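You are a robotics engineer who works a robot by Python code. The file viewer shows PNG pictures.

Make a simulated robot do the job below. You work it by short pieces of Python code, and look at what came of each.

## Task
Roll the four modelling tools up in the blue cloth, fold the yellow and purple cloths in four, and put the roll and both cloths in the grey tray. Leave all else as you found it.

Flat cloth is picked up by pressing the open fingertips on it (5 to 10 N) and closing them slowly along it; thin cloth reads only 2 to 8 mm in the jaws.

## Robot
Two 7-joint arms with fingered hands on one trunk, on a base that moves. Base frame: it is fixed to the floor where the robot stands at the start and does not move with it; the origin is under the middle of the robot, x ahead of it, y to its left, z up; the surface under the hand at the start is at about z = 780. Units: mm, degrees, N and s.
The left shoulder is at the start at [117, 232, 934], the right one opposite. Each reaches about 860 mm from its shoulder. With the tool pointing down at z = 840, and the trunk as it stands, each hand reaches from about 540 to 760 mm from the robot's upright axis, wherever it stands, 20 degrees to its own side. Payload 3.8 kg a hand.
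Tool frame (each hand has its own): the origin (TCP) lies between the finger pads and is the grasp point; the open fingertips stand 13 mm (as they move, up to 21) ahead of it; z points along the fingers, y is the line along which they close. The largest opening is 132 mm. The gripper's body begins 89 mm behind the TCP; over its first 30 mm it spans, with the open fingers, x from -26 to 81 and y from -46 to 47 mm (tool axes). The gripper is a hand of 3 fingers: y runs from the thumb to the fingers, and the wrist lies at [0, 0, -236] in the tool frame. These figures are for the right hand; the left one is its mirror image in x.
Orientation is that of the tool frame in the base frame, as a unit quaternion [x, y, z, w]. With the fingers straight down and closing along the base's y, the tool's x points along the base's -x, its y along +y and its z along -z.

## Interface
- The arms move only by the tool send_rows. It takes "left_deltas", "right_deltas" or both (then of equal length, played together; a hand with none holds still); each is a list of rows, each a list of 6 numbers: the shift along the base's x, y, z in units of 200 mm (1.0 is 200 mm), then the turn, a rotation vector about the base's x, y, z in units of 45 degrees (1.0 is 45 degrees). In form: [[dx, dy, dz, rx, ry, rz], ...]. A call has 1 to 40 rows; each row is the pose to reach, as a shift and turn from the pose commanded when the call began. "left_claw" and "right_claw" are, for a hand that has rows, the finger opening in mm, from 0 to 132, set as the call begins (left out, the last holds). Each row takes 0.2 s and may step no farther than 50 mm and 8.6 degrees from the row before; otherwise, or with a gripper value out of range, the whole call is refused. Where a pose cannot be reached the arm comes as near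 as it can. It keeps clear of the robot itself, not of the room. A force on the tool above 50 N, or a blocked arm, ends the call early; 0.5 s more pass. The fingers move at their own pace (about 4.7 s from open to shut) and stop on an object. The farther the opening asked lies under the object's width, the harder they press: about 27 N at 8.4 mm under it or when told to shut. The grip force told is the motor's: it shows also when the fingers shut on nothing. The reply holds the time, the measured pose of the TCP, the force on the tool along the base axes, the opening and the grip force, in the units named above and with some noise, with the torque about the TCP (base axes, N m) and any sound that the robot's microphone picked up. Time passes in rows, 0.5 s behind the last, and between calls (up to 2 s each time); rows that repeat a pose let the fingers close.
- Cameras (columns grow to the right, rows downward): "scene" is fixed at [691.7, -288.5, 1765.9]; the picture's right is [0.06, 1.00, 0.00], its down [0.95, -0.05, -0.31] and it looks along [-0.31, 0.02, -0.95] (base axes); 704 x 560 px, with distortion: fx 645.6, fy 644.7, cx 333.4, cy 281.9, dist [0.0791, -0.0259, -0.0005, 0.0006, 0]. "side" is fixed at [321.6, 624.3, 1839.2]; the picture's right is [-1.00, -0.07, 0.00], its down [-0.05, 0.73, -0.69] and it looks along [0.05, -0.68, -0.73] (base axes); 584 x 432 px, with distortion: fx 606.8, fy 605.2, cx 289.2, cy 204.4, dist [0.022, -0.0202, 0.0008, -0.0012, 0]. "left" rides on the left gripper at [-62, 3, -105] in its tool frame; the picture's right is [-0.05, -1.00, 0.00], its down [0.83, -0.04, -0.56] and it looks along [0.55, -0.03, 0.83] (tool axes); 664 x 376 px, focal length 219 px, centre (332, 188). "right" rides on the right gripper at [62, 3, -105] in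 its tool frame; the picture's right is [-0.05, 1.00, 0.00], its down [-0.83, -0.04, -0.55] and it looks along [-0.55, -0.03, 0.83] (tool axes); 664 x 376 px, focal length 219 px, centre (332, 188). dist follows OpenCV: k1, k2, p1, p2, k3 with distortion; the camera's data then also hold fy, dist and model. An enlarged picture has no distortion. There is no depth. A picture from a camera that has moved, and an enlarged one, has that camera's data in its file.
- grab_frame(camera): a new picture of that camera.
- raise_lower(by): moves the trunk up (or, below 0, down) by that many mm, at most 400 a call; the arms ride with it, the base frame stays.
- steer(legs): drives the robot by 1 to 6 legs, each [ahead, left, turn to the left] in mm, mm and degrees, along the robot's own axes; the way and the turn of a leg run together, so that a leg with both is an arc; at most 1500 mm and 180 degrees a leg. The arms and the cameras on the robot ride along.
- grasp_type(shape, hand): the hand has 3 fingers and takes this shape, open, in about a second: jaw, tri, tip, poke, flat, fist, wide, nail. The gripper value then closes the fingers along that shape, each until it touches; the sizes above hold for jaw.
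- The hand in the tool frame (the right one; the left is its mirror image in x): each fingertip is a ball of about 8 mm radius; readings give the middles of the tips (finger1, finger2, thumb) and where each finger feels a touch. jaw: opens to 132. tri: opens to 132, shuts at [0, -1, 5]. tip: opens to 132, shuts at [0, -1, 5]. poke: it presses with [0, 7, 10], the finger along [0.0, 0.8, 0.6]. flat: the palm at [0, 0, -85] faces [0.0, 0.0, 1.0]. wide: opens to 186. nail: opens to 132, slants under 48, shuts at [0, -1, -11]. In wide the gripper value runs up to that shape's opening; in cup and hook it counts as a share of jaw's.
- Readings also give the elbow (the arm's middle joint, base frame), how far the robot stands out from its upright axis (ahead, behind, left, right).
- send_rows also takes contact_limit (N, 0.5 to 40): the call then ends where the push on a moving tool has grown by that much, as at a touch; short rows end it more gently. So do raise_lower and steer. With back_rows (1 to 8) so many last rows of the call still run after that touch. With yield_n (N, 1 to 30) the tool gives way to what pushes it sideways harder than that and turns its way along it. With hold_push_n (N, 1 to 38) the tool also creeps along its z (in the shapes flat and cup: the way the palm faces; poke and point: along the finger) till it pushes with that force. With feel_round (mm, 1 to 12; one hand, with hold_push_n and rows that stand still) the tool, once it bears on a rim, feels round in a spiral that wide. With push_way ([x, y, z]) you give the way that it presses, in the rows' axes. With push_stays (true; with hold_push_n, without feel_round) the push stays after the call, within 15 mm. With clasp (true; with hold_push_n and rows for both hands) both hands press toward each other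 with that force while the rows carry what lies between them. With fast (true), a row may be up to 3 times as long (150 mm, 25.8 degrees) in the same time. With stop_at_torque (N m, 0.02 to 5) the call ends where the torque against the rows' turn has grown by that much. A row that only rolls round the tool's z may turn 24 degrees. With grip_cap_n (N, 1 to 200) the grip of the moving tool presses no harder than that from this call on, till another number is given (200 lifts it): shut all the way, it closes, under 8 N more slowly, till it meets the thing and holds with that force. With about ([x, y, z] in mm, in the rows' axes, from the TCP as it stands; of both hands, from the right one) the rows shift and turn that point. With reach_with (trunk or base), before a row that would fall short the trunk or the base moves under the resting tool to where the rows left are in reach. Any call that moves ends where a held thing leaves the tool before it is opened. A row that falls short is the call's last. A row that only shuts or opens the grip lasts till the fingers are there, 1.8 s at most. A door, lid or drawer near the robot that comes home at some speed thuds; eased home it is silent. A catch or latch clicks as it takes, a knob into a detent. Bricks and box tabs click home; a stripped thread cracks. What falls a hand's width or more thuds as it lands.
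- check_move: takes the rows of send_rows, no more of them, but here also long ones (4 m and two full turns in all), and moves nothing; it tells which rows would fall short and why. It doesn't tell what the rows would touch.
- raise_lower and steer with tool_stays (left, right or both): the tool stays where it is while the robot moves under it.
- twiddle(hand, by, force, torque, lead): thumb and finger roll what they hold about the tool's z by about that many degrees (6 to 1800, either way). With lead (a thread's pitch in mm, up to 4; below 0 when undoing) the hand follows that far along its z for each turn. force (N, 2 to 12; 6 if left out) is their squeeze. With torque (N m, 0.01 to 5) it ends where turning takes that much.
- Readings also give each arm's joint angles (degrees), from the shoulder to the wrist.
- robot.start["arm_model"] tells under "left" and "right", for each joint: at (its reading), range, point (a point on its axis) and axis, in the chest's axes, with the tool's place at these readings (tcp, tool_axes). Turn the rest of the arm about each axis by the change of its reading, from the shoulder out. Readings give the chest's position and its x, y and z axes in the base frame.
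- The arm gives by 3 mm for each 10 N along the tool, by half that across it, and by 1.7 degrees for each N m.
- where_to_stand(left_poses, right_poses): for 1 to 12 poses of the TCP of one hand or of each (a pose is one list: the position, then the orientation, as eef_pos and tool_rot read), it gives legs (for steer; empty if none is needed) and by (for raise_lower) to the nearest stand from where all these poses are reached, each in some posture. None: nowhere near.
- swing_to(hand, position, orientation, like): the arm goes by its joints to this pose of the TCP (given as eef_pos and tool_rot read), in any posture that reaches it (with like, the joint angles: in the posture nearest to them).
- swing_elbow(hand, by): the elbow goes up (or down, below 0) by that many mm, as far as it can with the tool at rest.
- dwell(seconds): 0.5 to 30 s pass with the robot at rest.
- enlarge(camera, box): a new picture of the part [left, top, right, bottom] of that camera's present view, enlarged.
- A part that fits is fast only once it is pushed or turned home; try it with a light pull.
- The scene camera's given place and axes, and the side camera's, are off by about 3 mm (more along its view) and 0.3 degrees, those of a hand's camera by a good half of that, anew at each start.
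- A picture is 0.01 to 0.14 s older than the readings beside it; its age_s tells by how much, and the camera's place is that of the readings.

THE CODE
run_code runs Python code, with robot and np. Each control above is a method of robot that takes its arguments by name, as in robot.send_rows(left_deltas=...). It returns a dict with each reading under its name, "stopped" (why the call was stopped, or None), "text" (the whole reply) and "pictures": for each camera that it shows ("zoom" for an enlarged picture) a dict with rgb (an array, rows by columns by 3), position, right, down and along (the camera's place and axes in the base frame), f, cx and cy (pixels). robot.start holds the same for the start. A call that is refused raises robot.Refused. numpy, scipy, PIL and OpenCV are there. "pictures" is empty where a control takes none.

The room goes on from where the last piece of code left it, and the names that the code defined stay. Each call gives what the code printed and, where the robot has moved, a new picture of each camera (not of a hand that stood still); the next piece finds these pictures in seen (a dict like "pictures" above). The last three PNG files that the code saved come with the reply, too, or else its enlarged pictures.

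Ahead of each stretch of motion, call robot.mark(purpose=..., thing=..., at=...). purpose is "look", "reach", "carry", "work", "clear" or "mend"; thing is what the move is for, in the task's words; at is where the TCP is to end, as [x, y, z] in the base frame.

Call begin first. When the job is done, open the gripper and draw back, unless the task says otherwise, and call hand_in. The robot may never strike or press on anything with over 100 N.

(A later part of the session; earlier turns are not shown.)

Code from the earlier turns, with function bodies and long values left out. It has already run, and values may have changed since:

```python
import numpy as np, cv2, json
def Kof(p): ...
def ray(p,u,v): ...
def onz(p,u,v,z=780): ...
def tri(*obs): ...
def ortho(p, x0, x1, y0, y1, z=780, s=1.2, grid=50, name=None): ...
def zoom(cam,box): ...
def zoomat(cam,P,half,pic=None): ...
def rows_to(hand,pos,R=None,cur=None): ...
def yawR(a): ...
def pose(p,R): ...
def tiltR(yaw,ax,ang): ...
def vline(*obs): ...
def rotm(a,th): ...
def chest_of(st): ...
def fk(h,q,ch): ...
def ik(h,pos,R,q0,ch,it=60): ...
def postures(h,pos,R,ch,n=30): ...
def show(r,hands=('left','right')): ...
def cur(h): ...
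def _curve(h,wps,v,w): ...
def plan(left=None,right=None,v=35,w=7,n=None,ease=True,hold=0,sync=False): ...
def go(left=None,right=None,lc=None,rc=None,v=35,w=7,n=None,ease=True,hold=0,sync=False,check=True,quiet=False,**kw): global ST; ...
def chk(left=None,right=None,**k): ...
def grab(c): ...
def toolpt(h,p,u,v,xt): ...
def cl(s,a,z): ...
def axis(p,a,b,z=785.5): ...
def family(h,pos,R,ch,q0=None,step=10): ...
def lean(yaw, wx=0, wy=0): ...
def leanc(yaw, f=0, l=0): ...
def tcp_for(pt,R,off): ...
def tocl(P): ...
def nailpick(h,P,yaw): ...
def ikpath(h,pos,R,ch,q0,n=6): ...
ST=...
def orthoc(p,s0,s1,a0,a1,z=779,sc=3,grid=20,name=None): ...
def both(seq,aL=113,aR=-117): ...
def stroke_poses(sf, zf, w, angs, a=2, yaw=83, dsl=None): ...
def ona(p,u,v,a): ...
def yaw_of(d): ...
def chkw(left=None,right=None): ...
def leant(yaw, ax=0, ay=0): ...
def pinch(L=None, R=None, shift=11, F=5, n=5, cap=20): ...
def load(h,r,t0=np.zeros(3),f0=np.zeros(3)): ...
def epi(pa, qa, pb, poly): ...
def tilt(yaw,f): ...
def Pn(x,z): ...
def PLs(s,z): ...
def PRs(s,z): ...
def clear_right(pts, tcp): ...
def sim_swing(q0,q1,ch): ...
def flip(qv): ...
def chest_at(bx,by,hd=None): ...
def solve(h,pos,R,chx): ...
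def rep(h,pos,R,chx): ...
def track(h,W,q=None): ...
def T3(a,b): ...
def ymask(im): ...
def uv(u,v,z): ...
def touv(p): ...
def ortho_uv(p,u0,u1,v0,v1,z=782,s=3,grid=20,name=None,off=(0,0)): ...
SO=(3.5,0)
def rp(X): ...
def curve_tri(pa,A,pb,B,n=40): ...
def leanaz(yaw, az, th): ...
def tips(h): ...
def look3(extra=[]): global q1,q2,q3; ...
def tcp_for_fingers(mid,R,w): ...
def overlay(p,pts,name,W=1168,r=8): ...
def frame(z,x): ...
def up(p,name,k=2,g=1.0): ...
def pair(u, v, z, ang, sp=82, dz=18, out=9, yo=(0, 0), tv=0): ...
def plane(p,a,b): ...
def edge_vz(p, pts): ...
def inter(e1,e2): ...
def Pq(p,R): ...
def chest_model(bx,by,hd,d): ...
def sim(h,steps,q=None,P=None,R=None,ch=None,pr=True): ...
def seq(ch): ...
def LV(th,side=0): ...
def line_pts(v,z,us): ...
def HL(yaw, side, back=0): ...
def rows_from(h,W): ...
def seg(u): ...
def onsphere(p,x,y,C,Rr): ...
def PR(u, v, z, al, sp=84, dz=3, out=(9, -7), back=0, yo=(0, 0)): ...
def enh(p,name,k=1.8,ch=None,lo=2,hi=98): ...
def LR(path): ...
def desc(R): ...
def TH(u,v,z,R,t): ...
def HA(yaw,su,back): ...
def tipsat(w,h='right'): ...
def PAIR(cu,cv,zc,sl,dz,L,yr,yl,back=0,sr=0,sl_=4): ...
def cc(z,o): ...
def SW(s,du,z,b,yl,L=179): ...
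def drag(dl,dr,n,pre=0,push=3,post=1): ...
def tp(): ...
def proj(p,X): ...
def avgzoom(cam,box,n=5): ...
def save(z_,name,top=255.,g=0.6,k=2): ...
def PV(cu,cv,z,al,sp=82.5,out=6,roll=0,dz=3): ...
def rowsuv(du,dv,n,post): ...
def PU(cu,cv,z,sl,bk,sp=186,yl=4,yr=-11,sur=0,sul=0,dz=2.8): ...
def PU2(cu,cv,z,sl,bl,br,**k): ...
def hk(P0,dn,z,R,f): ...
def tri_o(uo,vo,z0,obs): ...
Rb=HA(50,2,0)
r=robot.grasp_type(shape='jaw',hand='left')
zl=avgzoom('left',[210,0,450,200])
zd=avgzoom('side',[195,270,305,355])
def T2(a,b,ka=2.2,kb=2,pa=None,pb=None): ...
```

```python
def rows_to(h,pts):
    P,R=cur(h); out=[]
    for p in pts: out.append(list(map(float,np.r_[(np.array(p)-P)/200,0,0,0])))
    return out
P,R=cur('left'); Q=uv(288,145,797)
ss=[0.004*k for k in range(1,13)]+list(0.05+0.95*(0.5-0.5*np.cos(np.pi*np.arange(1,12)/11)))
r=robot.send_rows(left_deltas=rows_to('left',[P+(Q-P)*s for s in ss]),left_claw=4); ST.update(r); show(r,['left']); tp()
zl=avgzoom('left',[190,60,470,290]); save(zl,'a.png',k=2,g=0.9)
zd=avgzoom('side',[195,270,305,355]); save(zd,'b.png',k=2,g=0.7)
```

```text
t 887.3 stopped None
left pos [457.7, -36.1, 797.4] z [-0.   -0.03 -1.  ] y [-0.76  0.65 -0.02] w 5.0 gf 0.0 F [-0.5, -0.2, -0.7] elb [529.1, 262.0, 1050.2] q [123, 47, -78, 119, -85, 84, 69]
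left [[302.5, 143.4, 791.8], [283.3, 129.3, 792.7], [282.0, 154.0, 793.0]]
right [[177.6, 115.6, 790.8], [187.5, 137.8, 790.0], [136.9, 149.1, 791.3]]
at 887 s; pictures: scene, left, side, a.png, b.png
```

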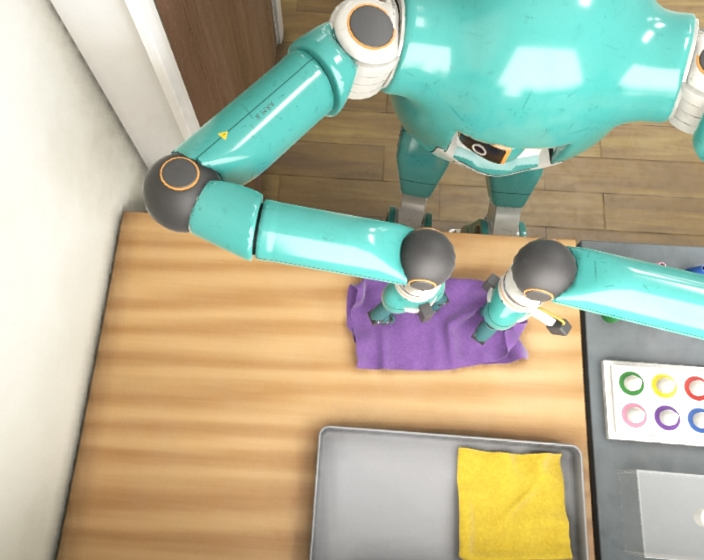

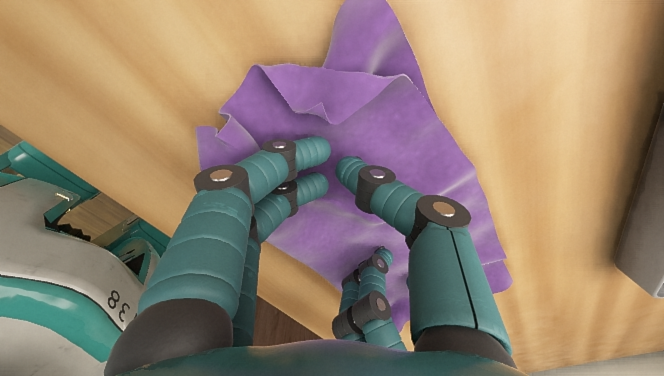

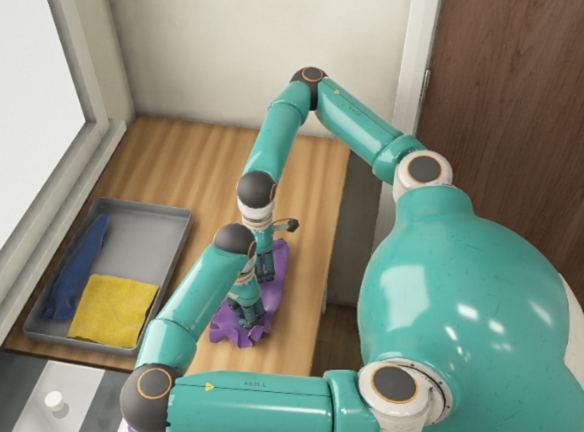

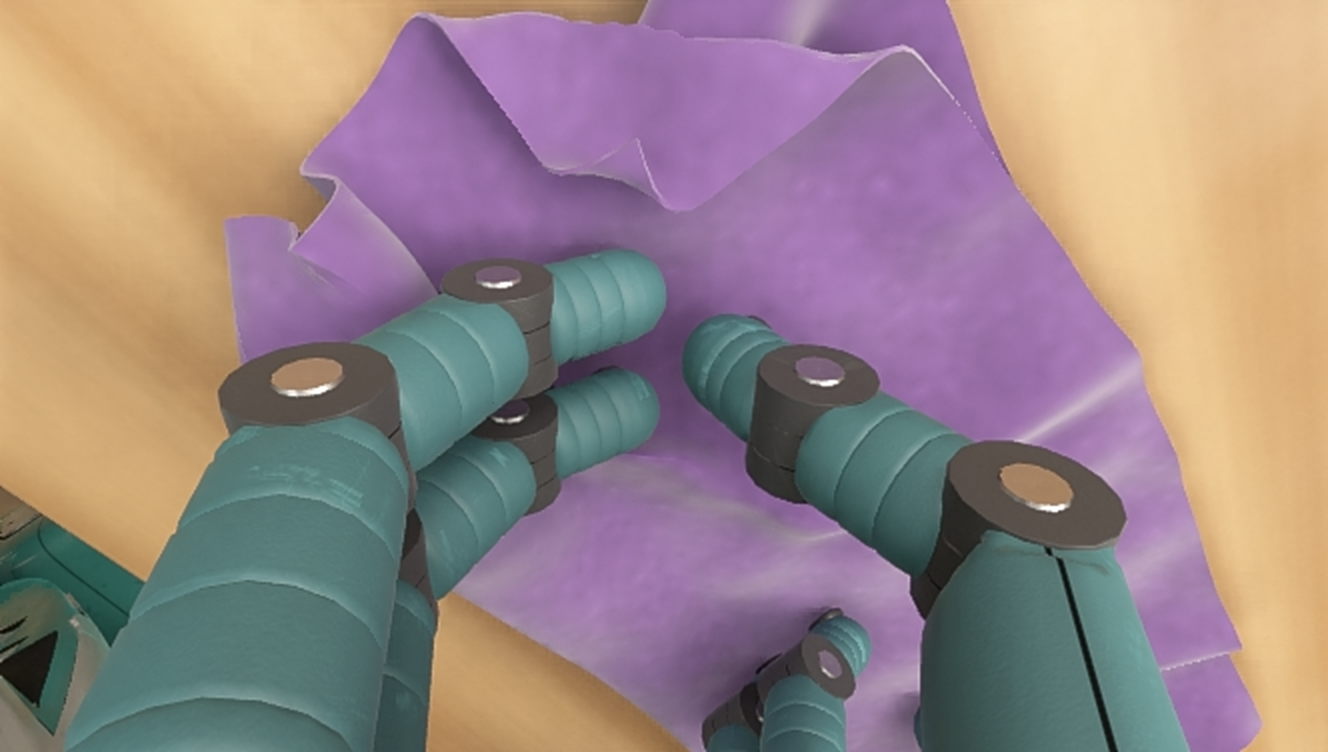

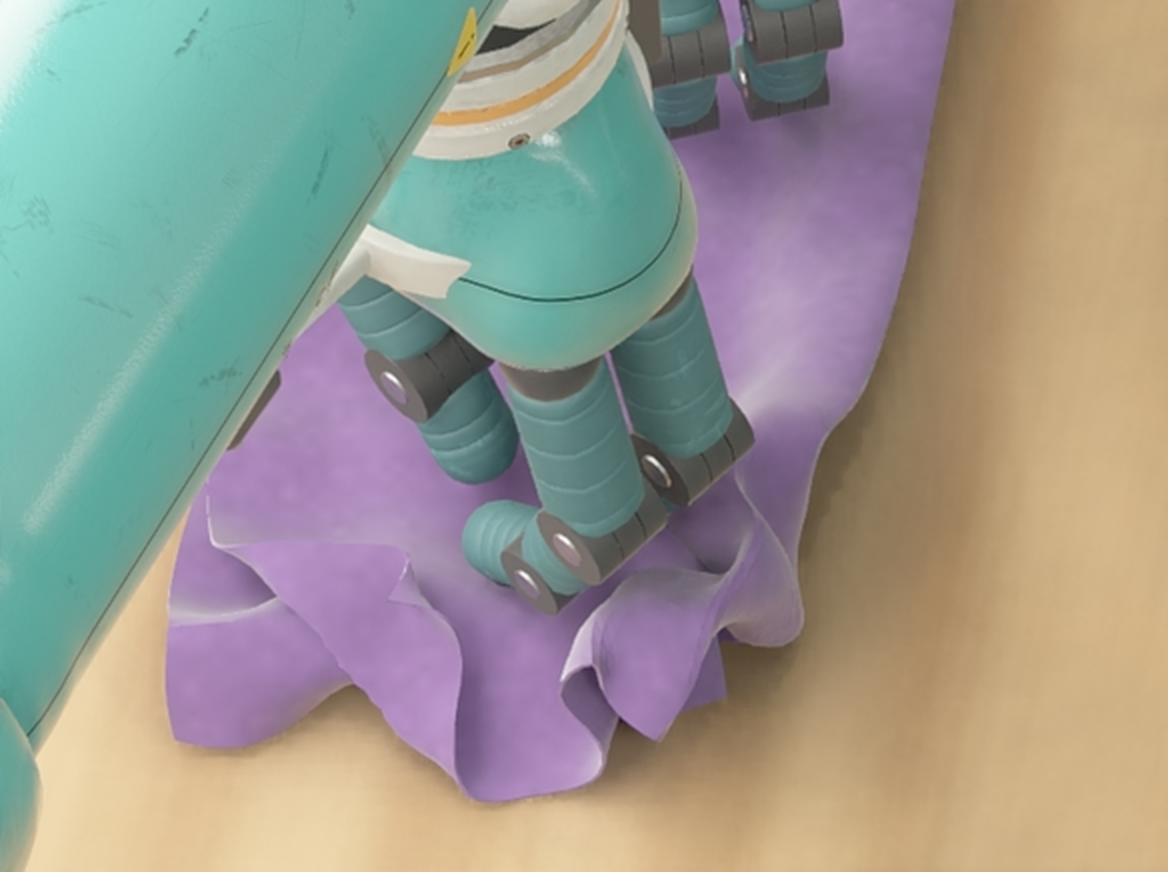

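```python
robot.mark(purpose='mend',thing='purple cloth',at=[float(x) for x in uv(333,175,795)])
r=go(left=[(uv(298,152,795),Rb),(uv(333,175,795),Rb)],v=6,w=8,contact_limit=8); tp()
zl=avgzoom('left',[190,30,470,260]); save(zl,'a.png',k=2,g=0.9)
zd=avgzoom('side',[185,280,295,365]); save(zd,'b.png',k=2,g=0.7)
```

```text
t 890.2 stopped None
left pos [494.3, 4.8, 794.7] z [-0.   -0.04 -1.  ] y [-0.76  0.65 -0.02] w 5.0 gf 0.1 F [-0.5, -0.2, -0.3] elb [522.0, 310.9, 1046.9] q [120, 56, -77, 119, -85, 84, 61]
  >> ["left joints allow a turn about the tool's z of: [230.0, -110.0]", 'stops so far: 2']
left [[347.5, 174.7, 789.1], [328.3, 160.6, 790.0], [327.0, 185.3, 790.3]]
right [[177.8, 116.0, 790.3], [187.7, 137.7, 790.1], [137.1, 149.0, 791.4]]
at 890 s; pictures: scene, left, side, a.png, b.png
```

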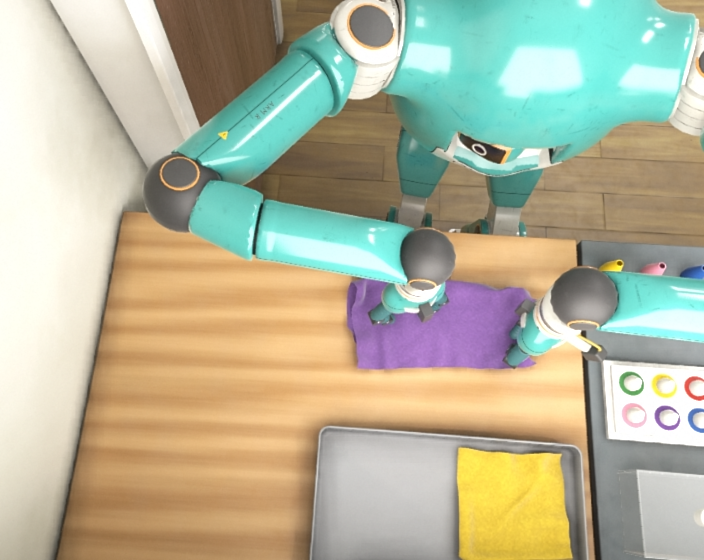

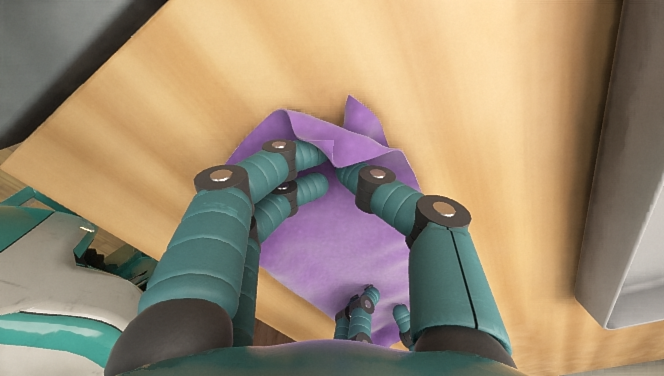

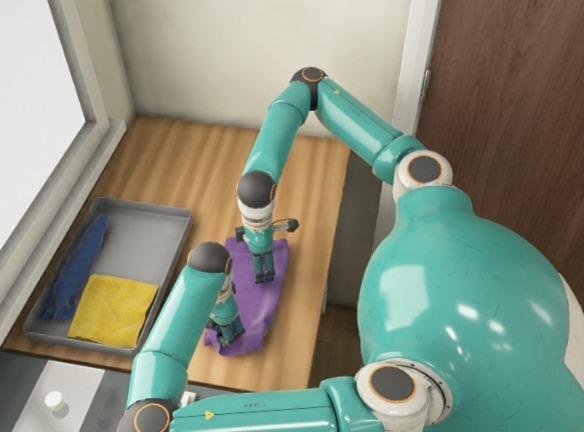

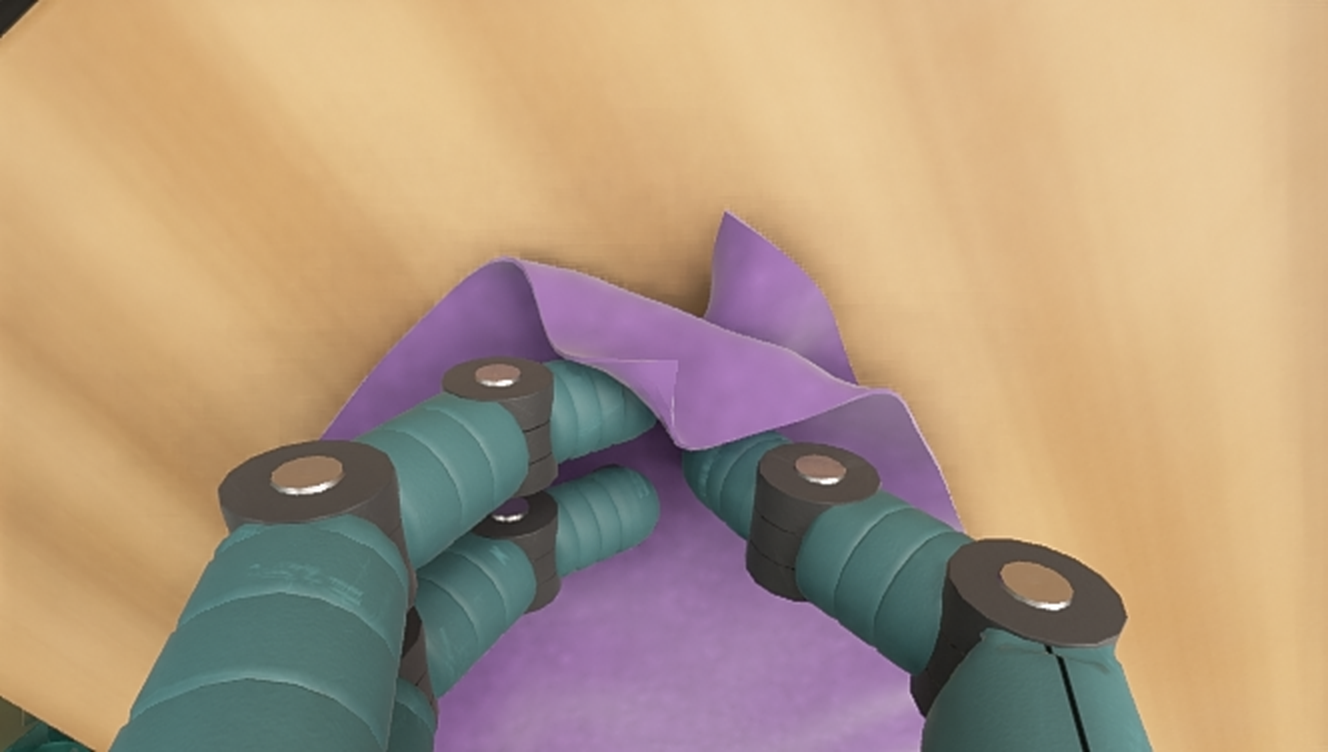

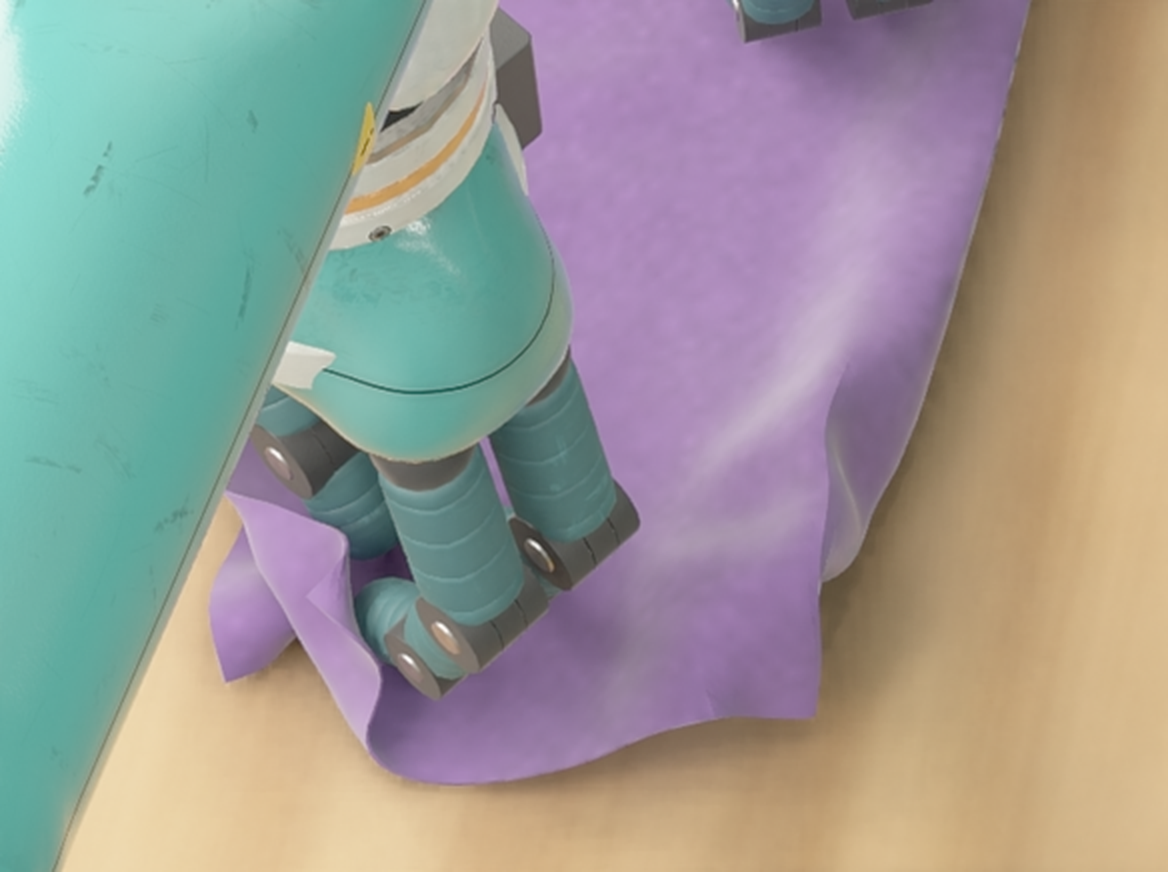

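```python
robot.mark(purpose='mend',thing='purple cloth',at=[float(x) for x in uv(361,198,795)])
r=go(left=[(uv(361,198,795),Rb)],v=5,w=8,contact_limit=6); tp()
zl=avgzoom('left',[190,30,470,260]); save(zl,'a.png',k=2,g=0.9)
zd=avgzoom('side',[180,285,290,370]); save(zd,'b.png',k=2,g=0.7)
```

```text
t 892.3 stopped None
left pos [519.3, 29.6, 795.4] z [-0.   -0.04 -1.  ] y [-0.77  0.64 -0.02] w 5.0 gf 0.1 F [-0.6, -0.1, -0.6] elb [515.0, 337.2, 1046.2] q [118, 60, -76, 118, -85, 85, 55]
  >> ["left joints allow a turn about the tool's z of: [220.0, -120.0]", 'stops so far: 2']
left [[375.2, 196.3, 789.8], [355.9, 182.4, 790.7], [354.8, 207.1, 791.0]]
right [[178.4, 116.5, 790.5], [187.5, 137.8, 789.5], [136.8, 149.0, 790.8]]
at 892 s; pictures: scene, left, side, a.png, b.png
```

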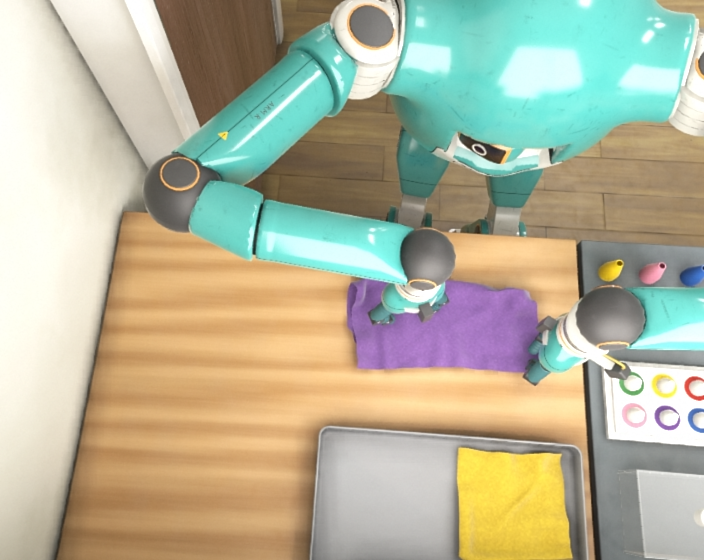

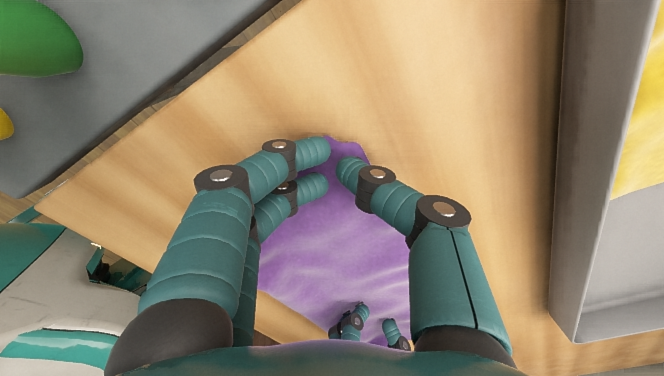

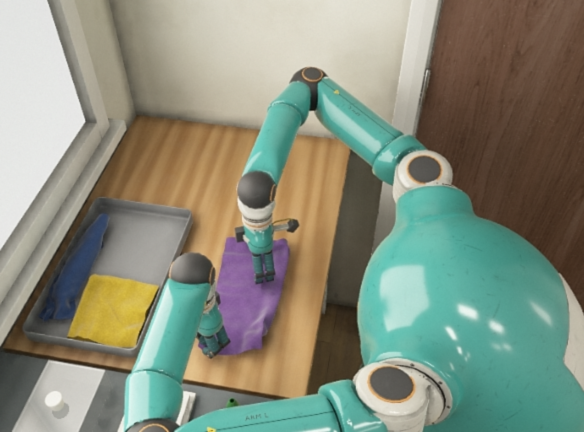

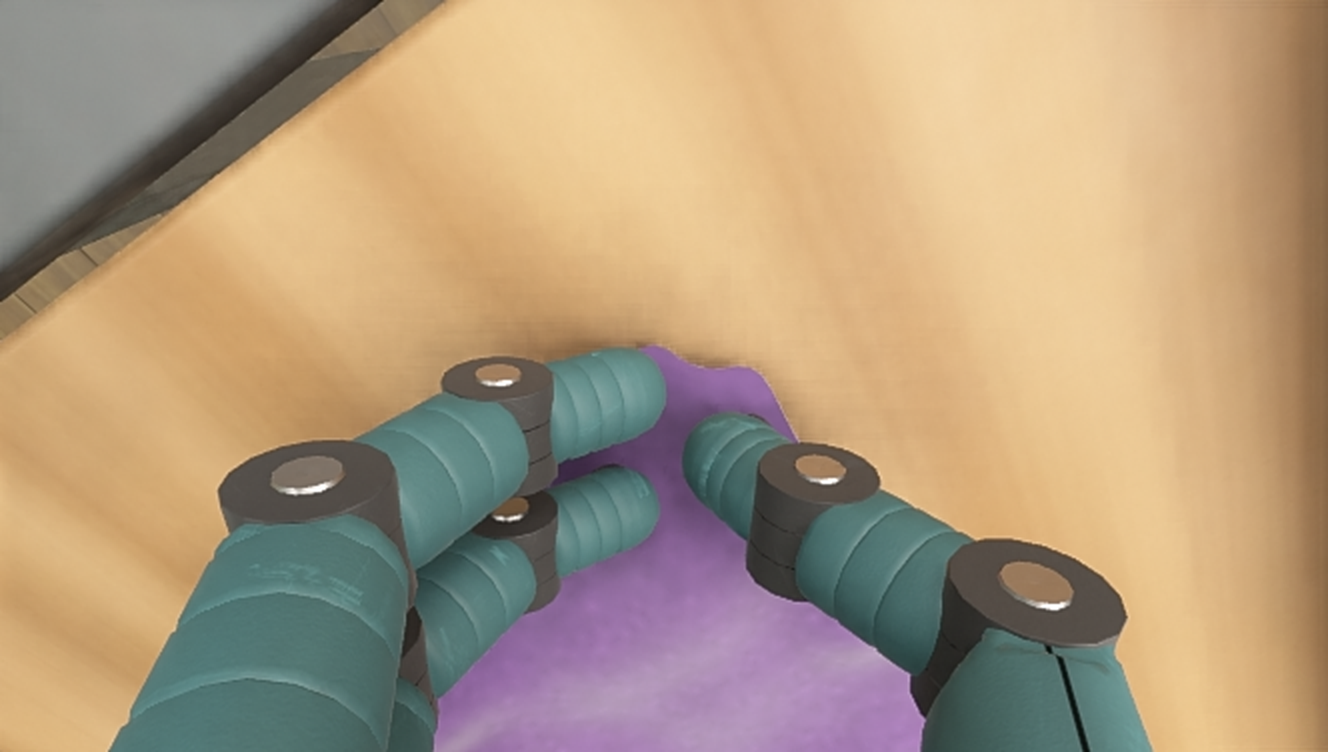

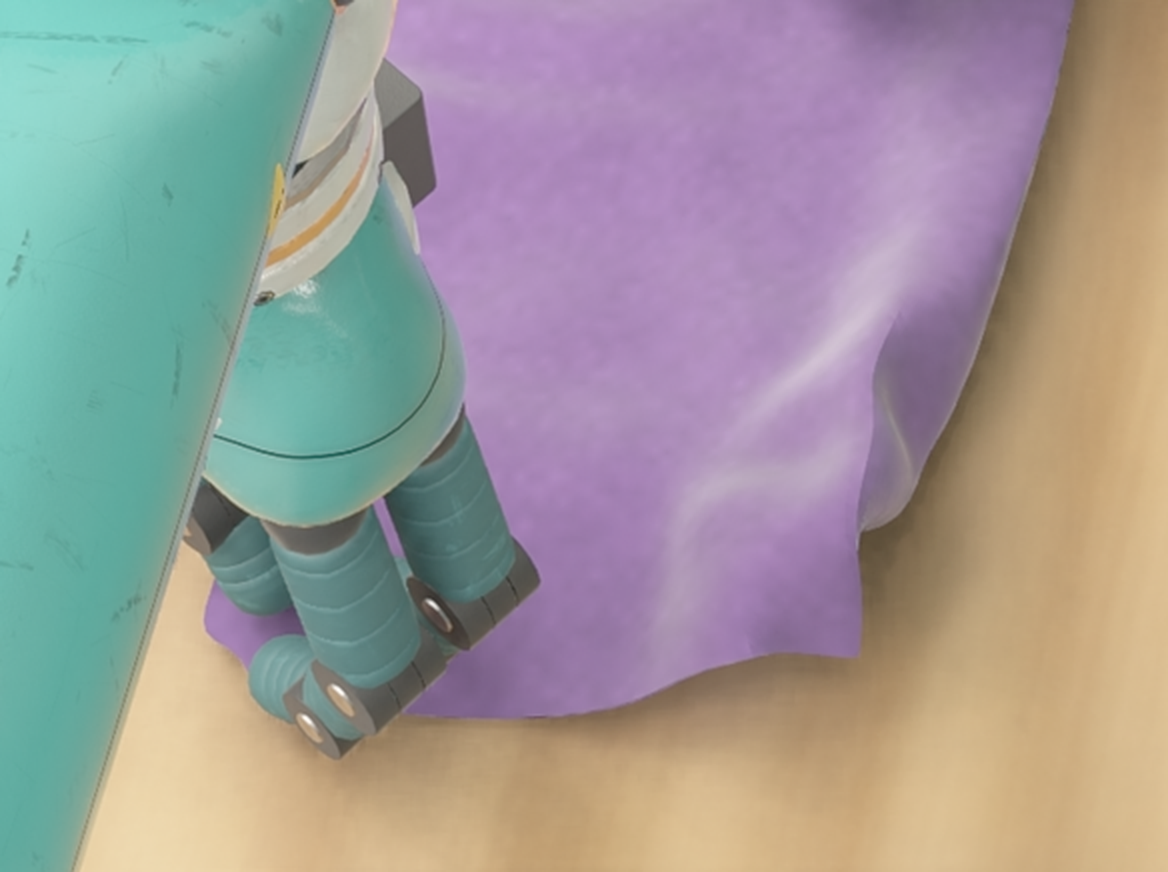

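```python
robot.mark(purpose='mend',thing='purple cloth',at=[float(x) for x in uv(350,150,850)])
r=go(left=[(uv(361,198,815),Rb),(uv(358,185,840),Rb),(uv(352,150,850),HA(50,8,0))],v=14,w=8); tp()
zl=avgzoom('left',[170,30,490,300]); save(zl,'a.png',k=2,g=0.9)
zd=avgzoom('side',[180,285,290,370]); save(zd,'b.png',k=2,g=0.7)
zs=avgzoom('scene',[330,250,570,400]); zs8=dict(zs,rgb=zs['rgb'].astype(np.uint8)); im=ortho_uv(zs8,40,400,40,260,z=783,s=4,grid=20,name='c.png',off=SO)
```

```text
t 894.2 stopped None
left pos [470.8, 27.0, 849.9] z [-0.02 -0.14 -0.99] y [-0.77  0.64 -0.07] w 5.0 gf 0.1 F [-0.2, -0.2, -0.8] elb [504.0, 356.0, 1074.2] q [123, 65, -71, 127, -77, 83, 61]
  >> ["left joints allow a turn about the tool's z of: [230.0, -110.0]", 'stops so far: 2']
left [[366.0, 148.6, 842.8], [347.0, 134.6, 845.7], [345.8, 159.3, 846.1]]
right [[178.5, 116.4, 791.0], [187.7, 137.6, 790.1], [137.1, 148.9, 791.3]]
at 894 s; pictures: scene, left, side, a.png, b.png, c.png
```

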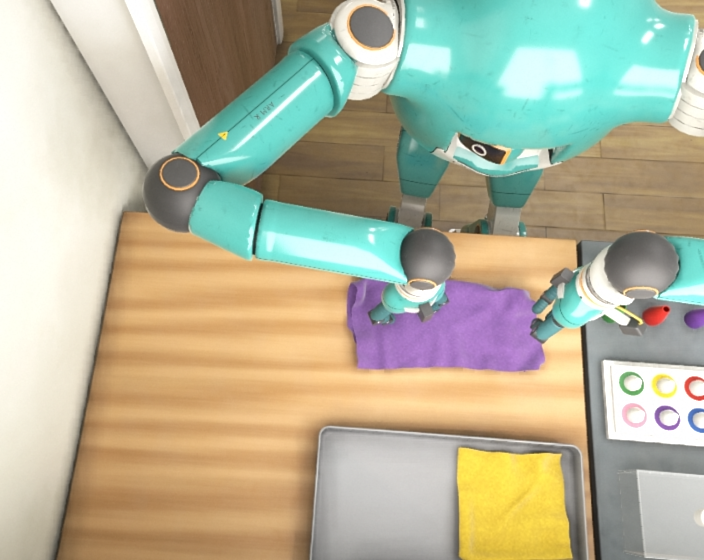

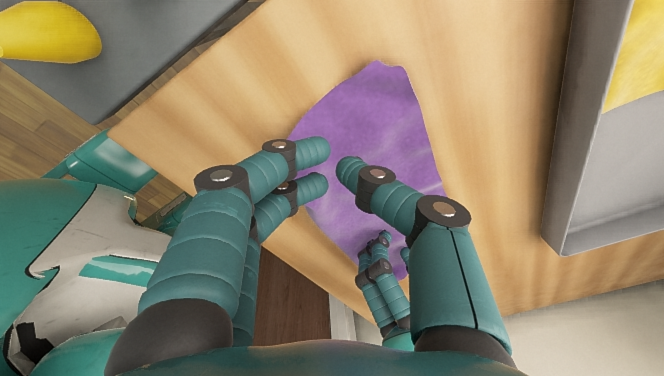

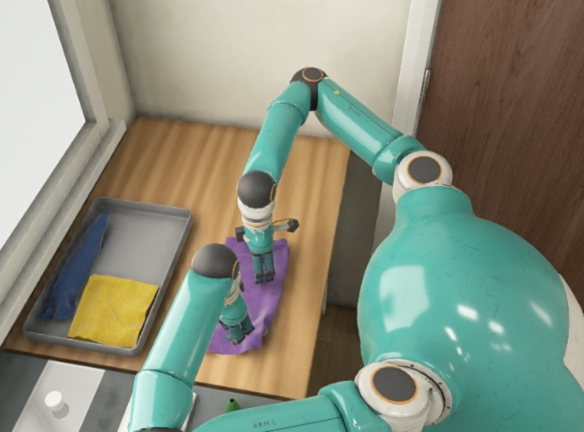

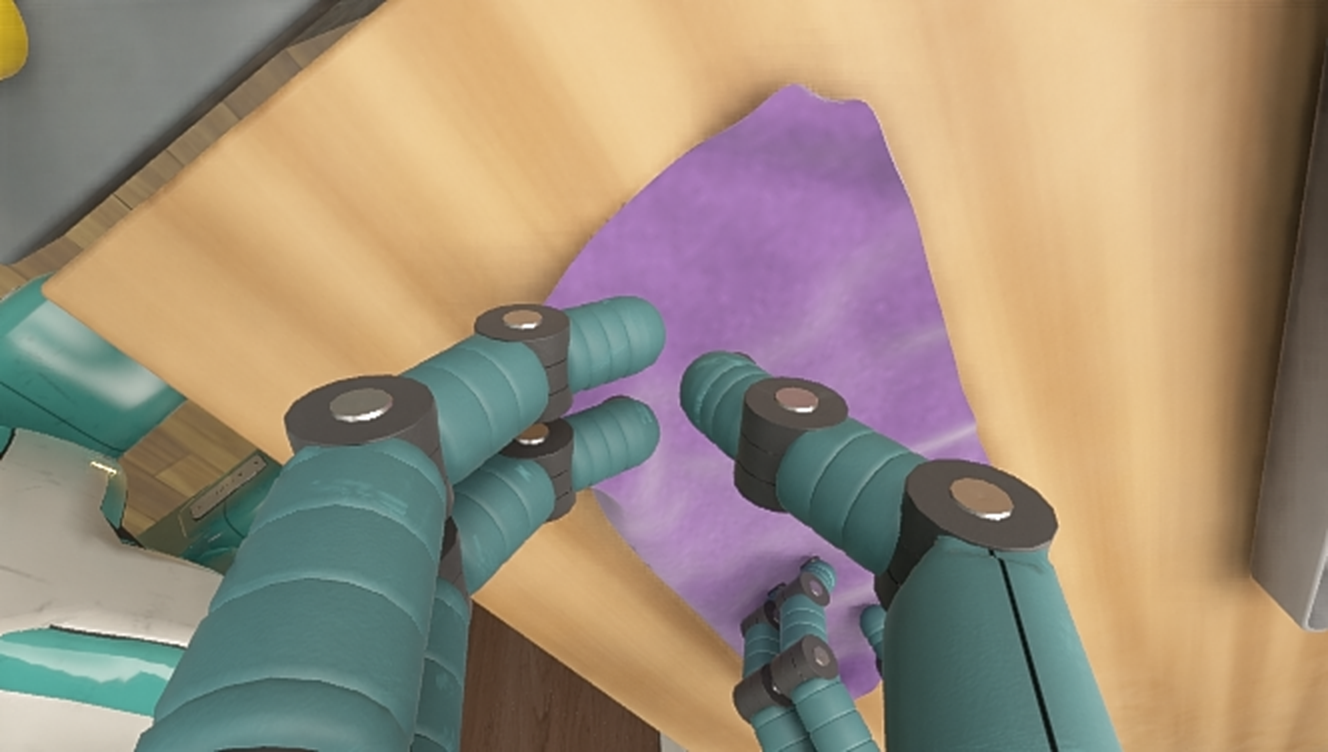

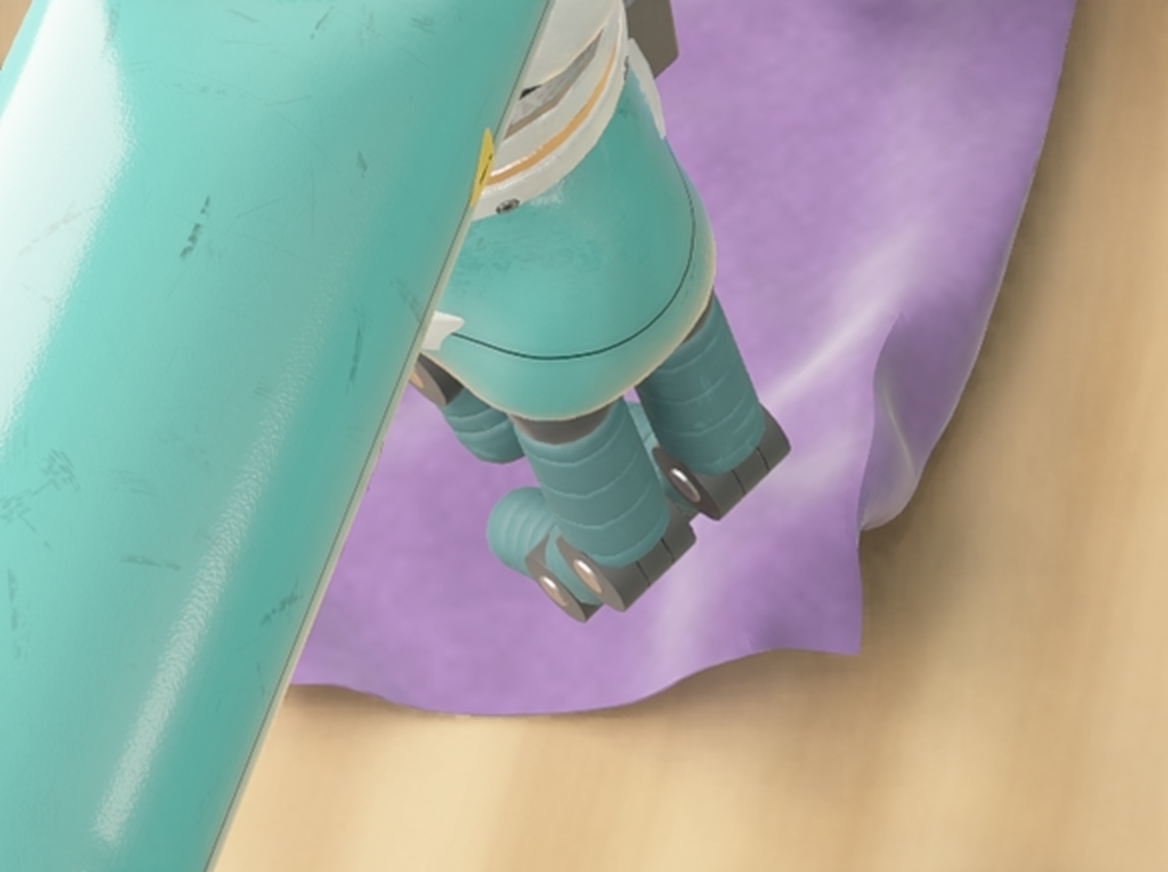

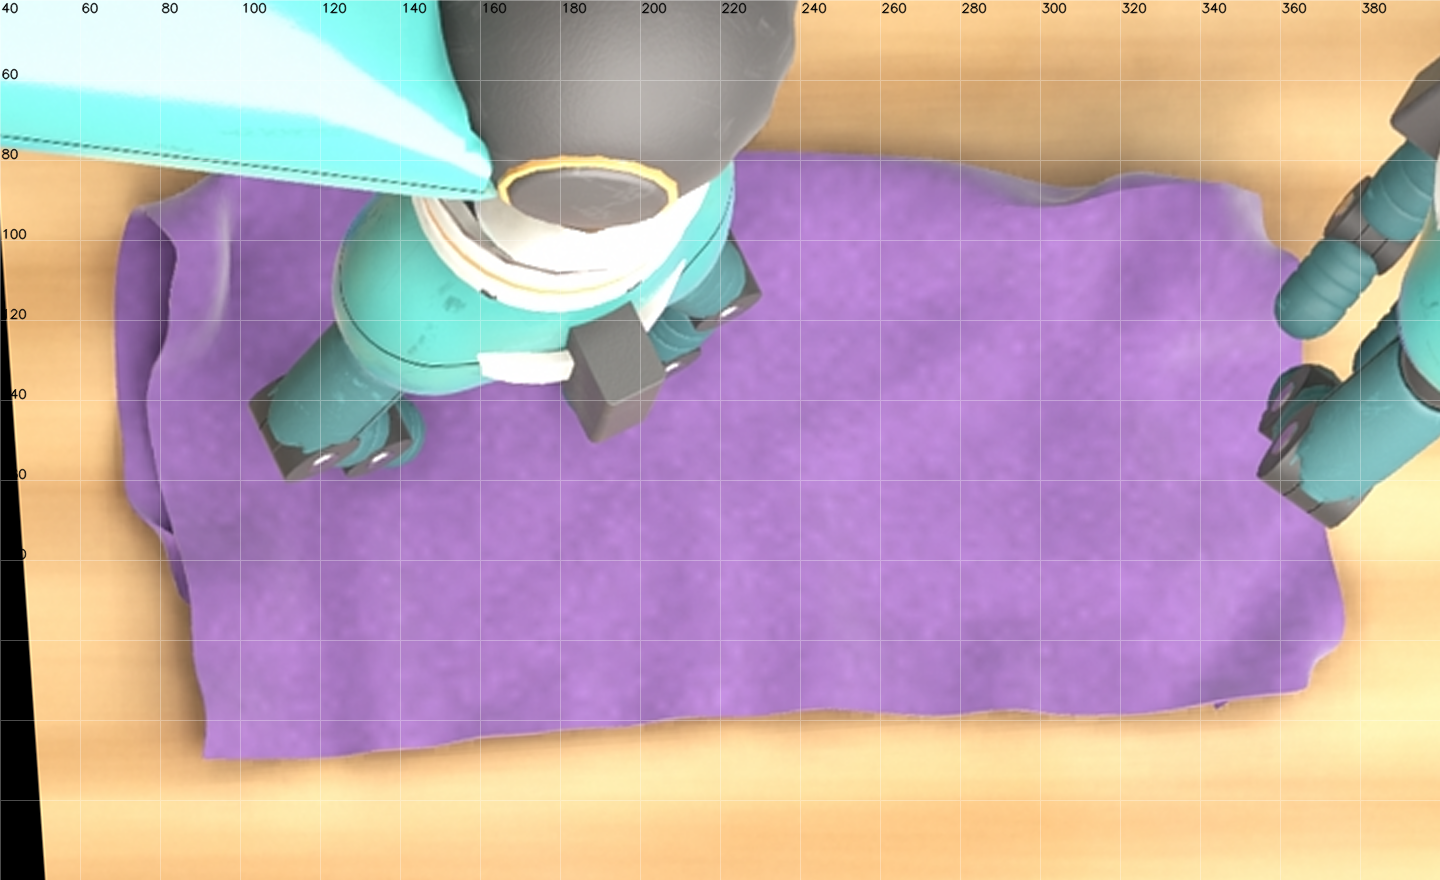

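```python
zs=avgzoom('scene',[335,270,435,380]); save(zs,'a.png',k=1.8,g=0.8)
zr=avgzoom('right',[60,90,380,300]); save(zr,'b.png',k=2,g=0.7)
zd=avgzoom('side',[215,225,305,295]); save(zd,'c.png',k=2,g=0.7)
```

```text
at 894 s; pictures: a.png, b.png, c.png
```

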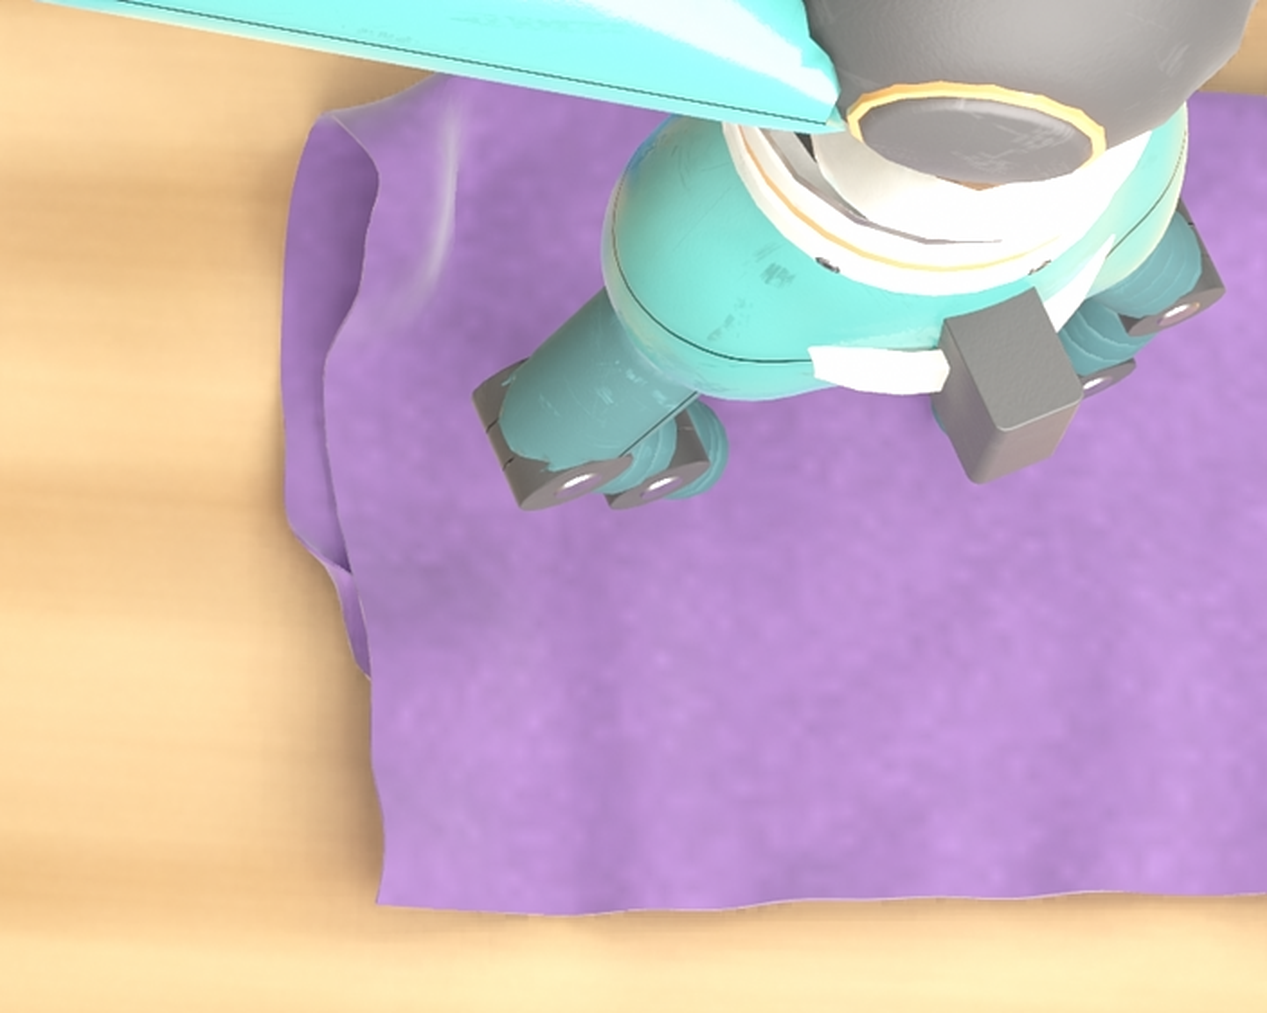

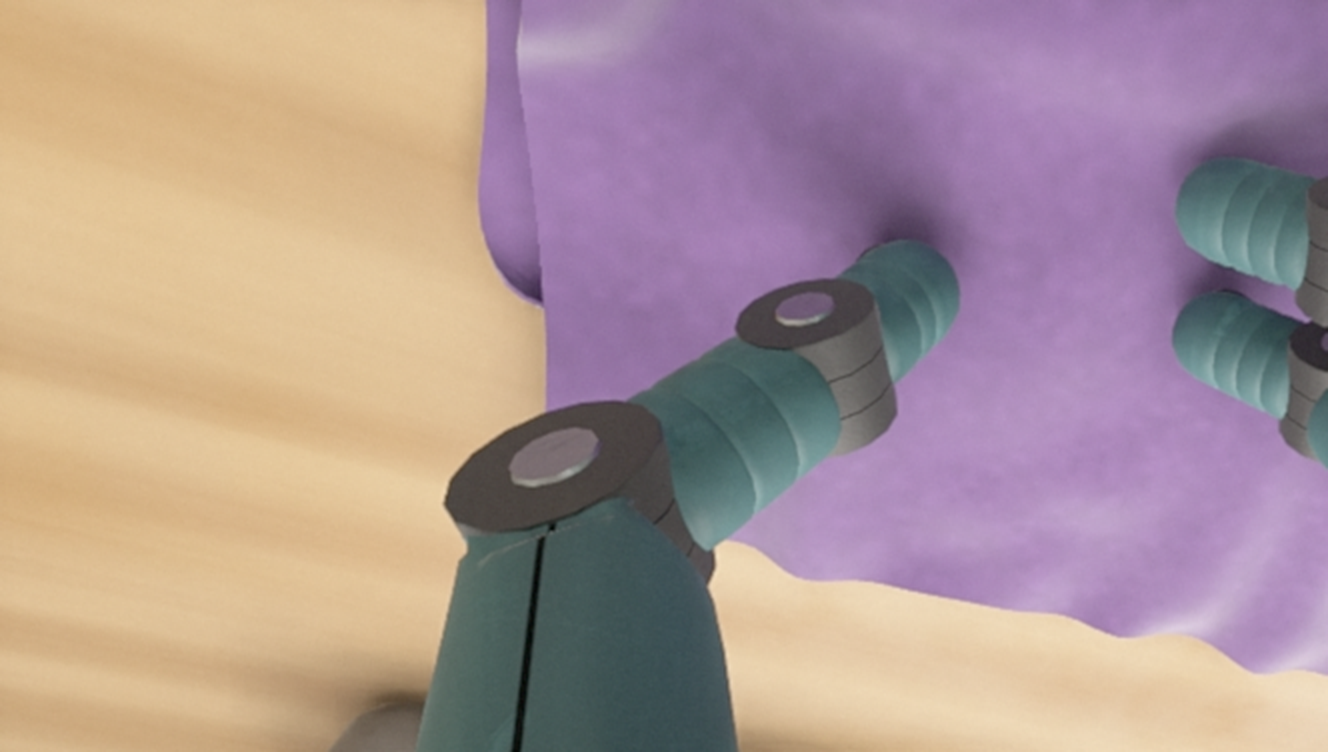

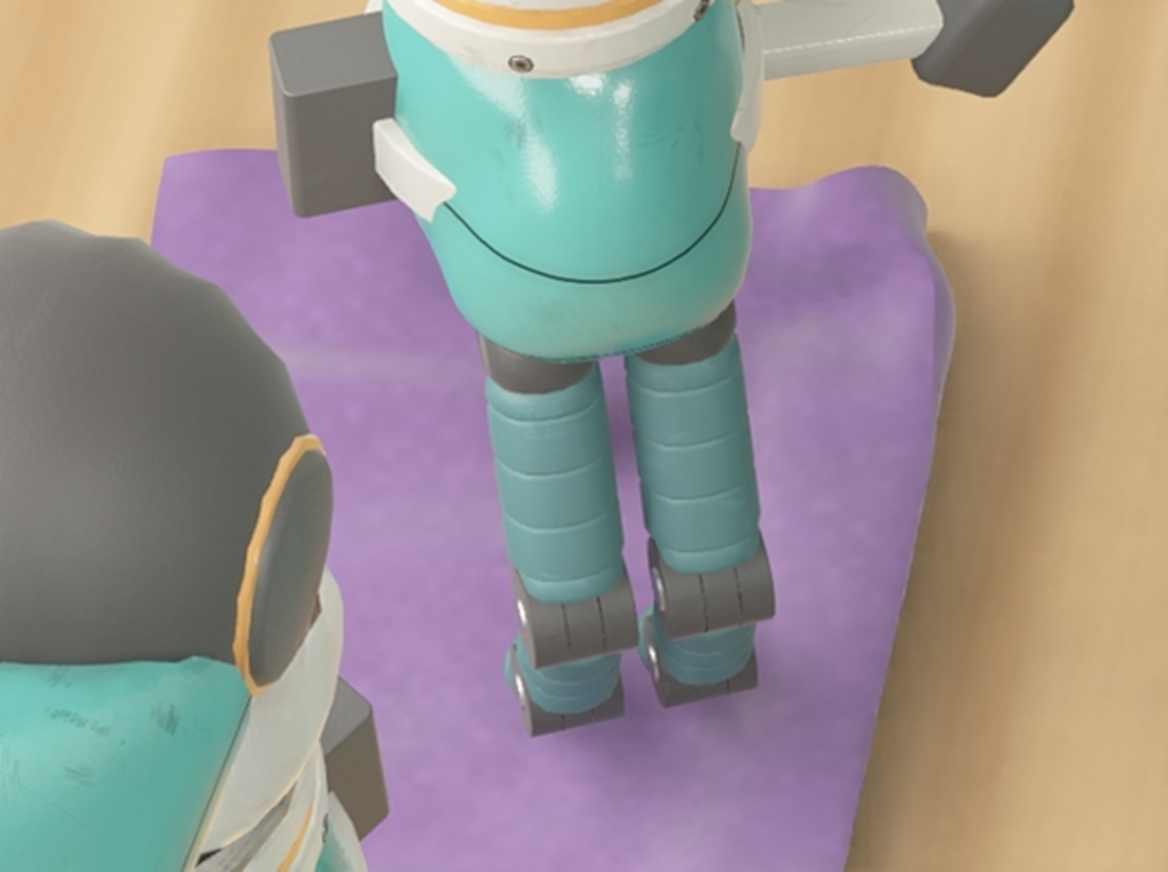

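```python
Rl=HA(75,48,0)
W=[(uv(340,140,842),HA(62,28,0)),(uv(322,128,822),Rl)]
track('left',W); chkw(left=W)
P=W[-1][0]
for n,t in [('cam',[-62,3,-105]),('camlow',[-85,0,-95]),('camlow2',[-85,0,-125]),('wrist',[0,0,-236]),('f',[-12,12,5]),('knuckle',[-24,50,-40])]:
    X=P+Rl.apply(t); print(n,touv(X).round(0),X[2].round(0))
zs=avgzoom('scene',[540,230,704,380]); save(zs,'a.png',k=1.5,g=0.9)
```

```text
l [460.  16. 842.] err 0.0 [112, 77, -66, 135, -80, 62, 67] elb [ 471.  425. 1048.] 
l [446.  -0. 822.] err 0.0 [96, 84, -66, 140, -84, 36, 70] elb [ 438.  469. 1017.] 
every row is in reach
cam [441. 133.] 846.0
camlow [449. 140.] 823.0
camlow2 [471. 140.] 843.0
wrist [497. 128.] 980.0
f [327. 118.] 809.0
knuckle [372.  82.] 826.0
at 894 s; pictures: scene, side, a.png
```

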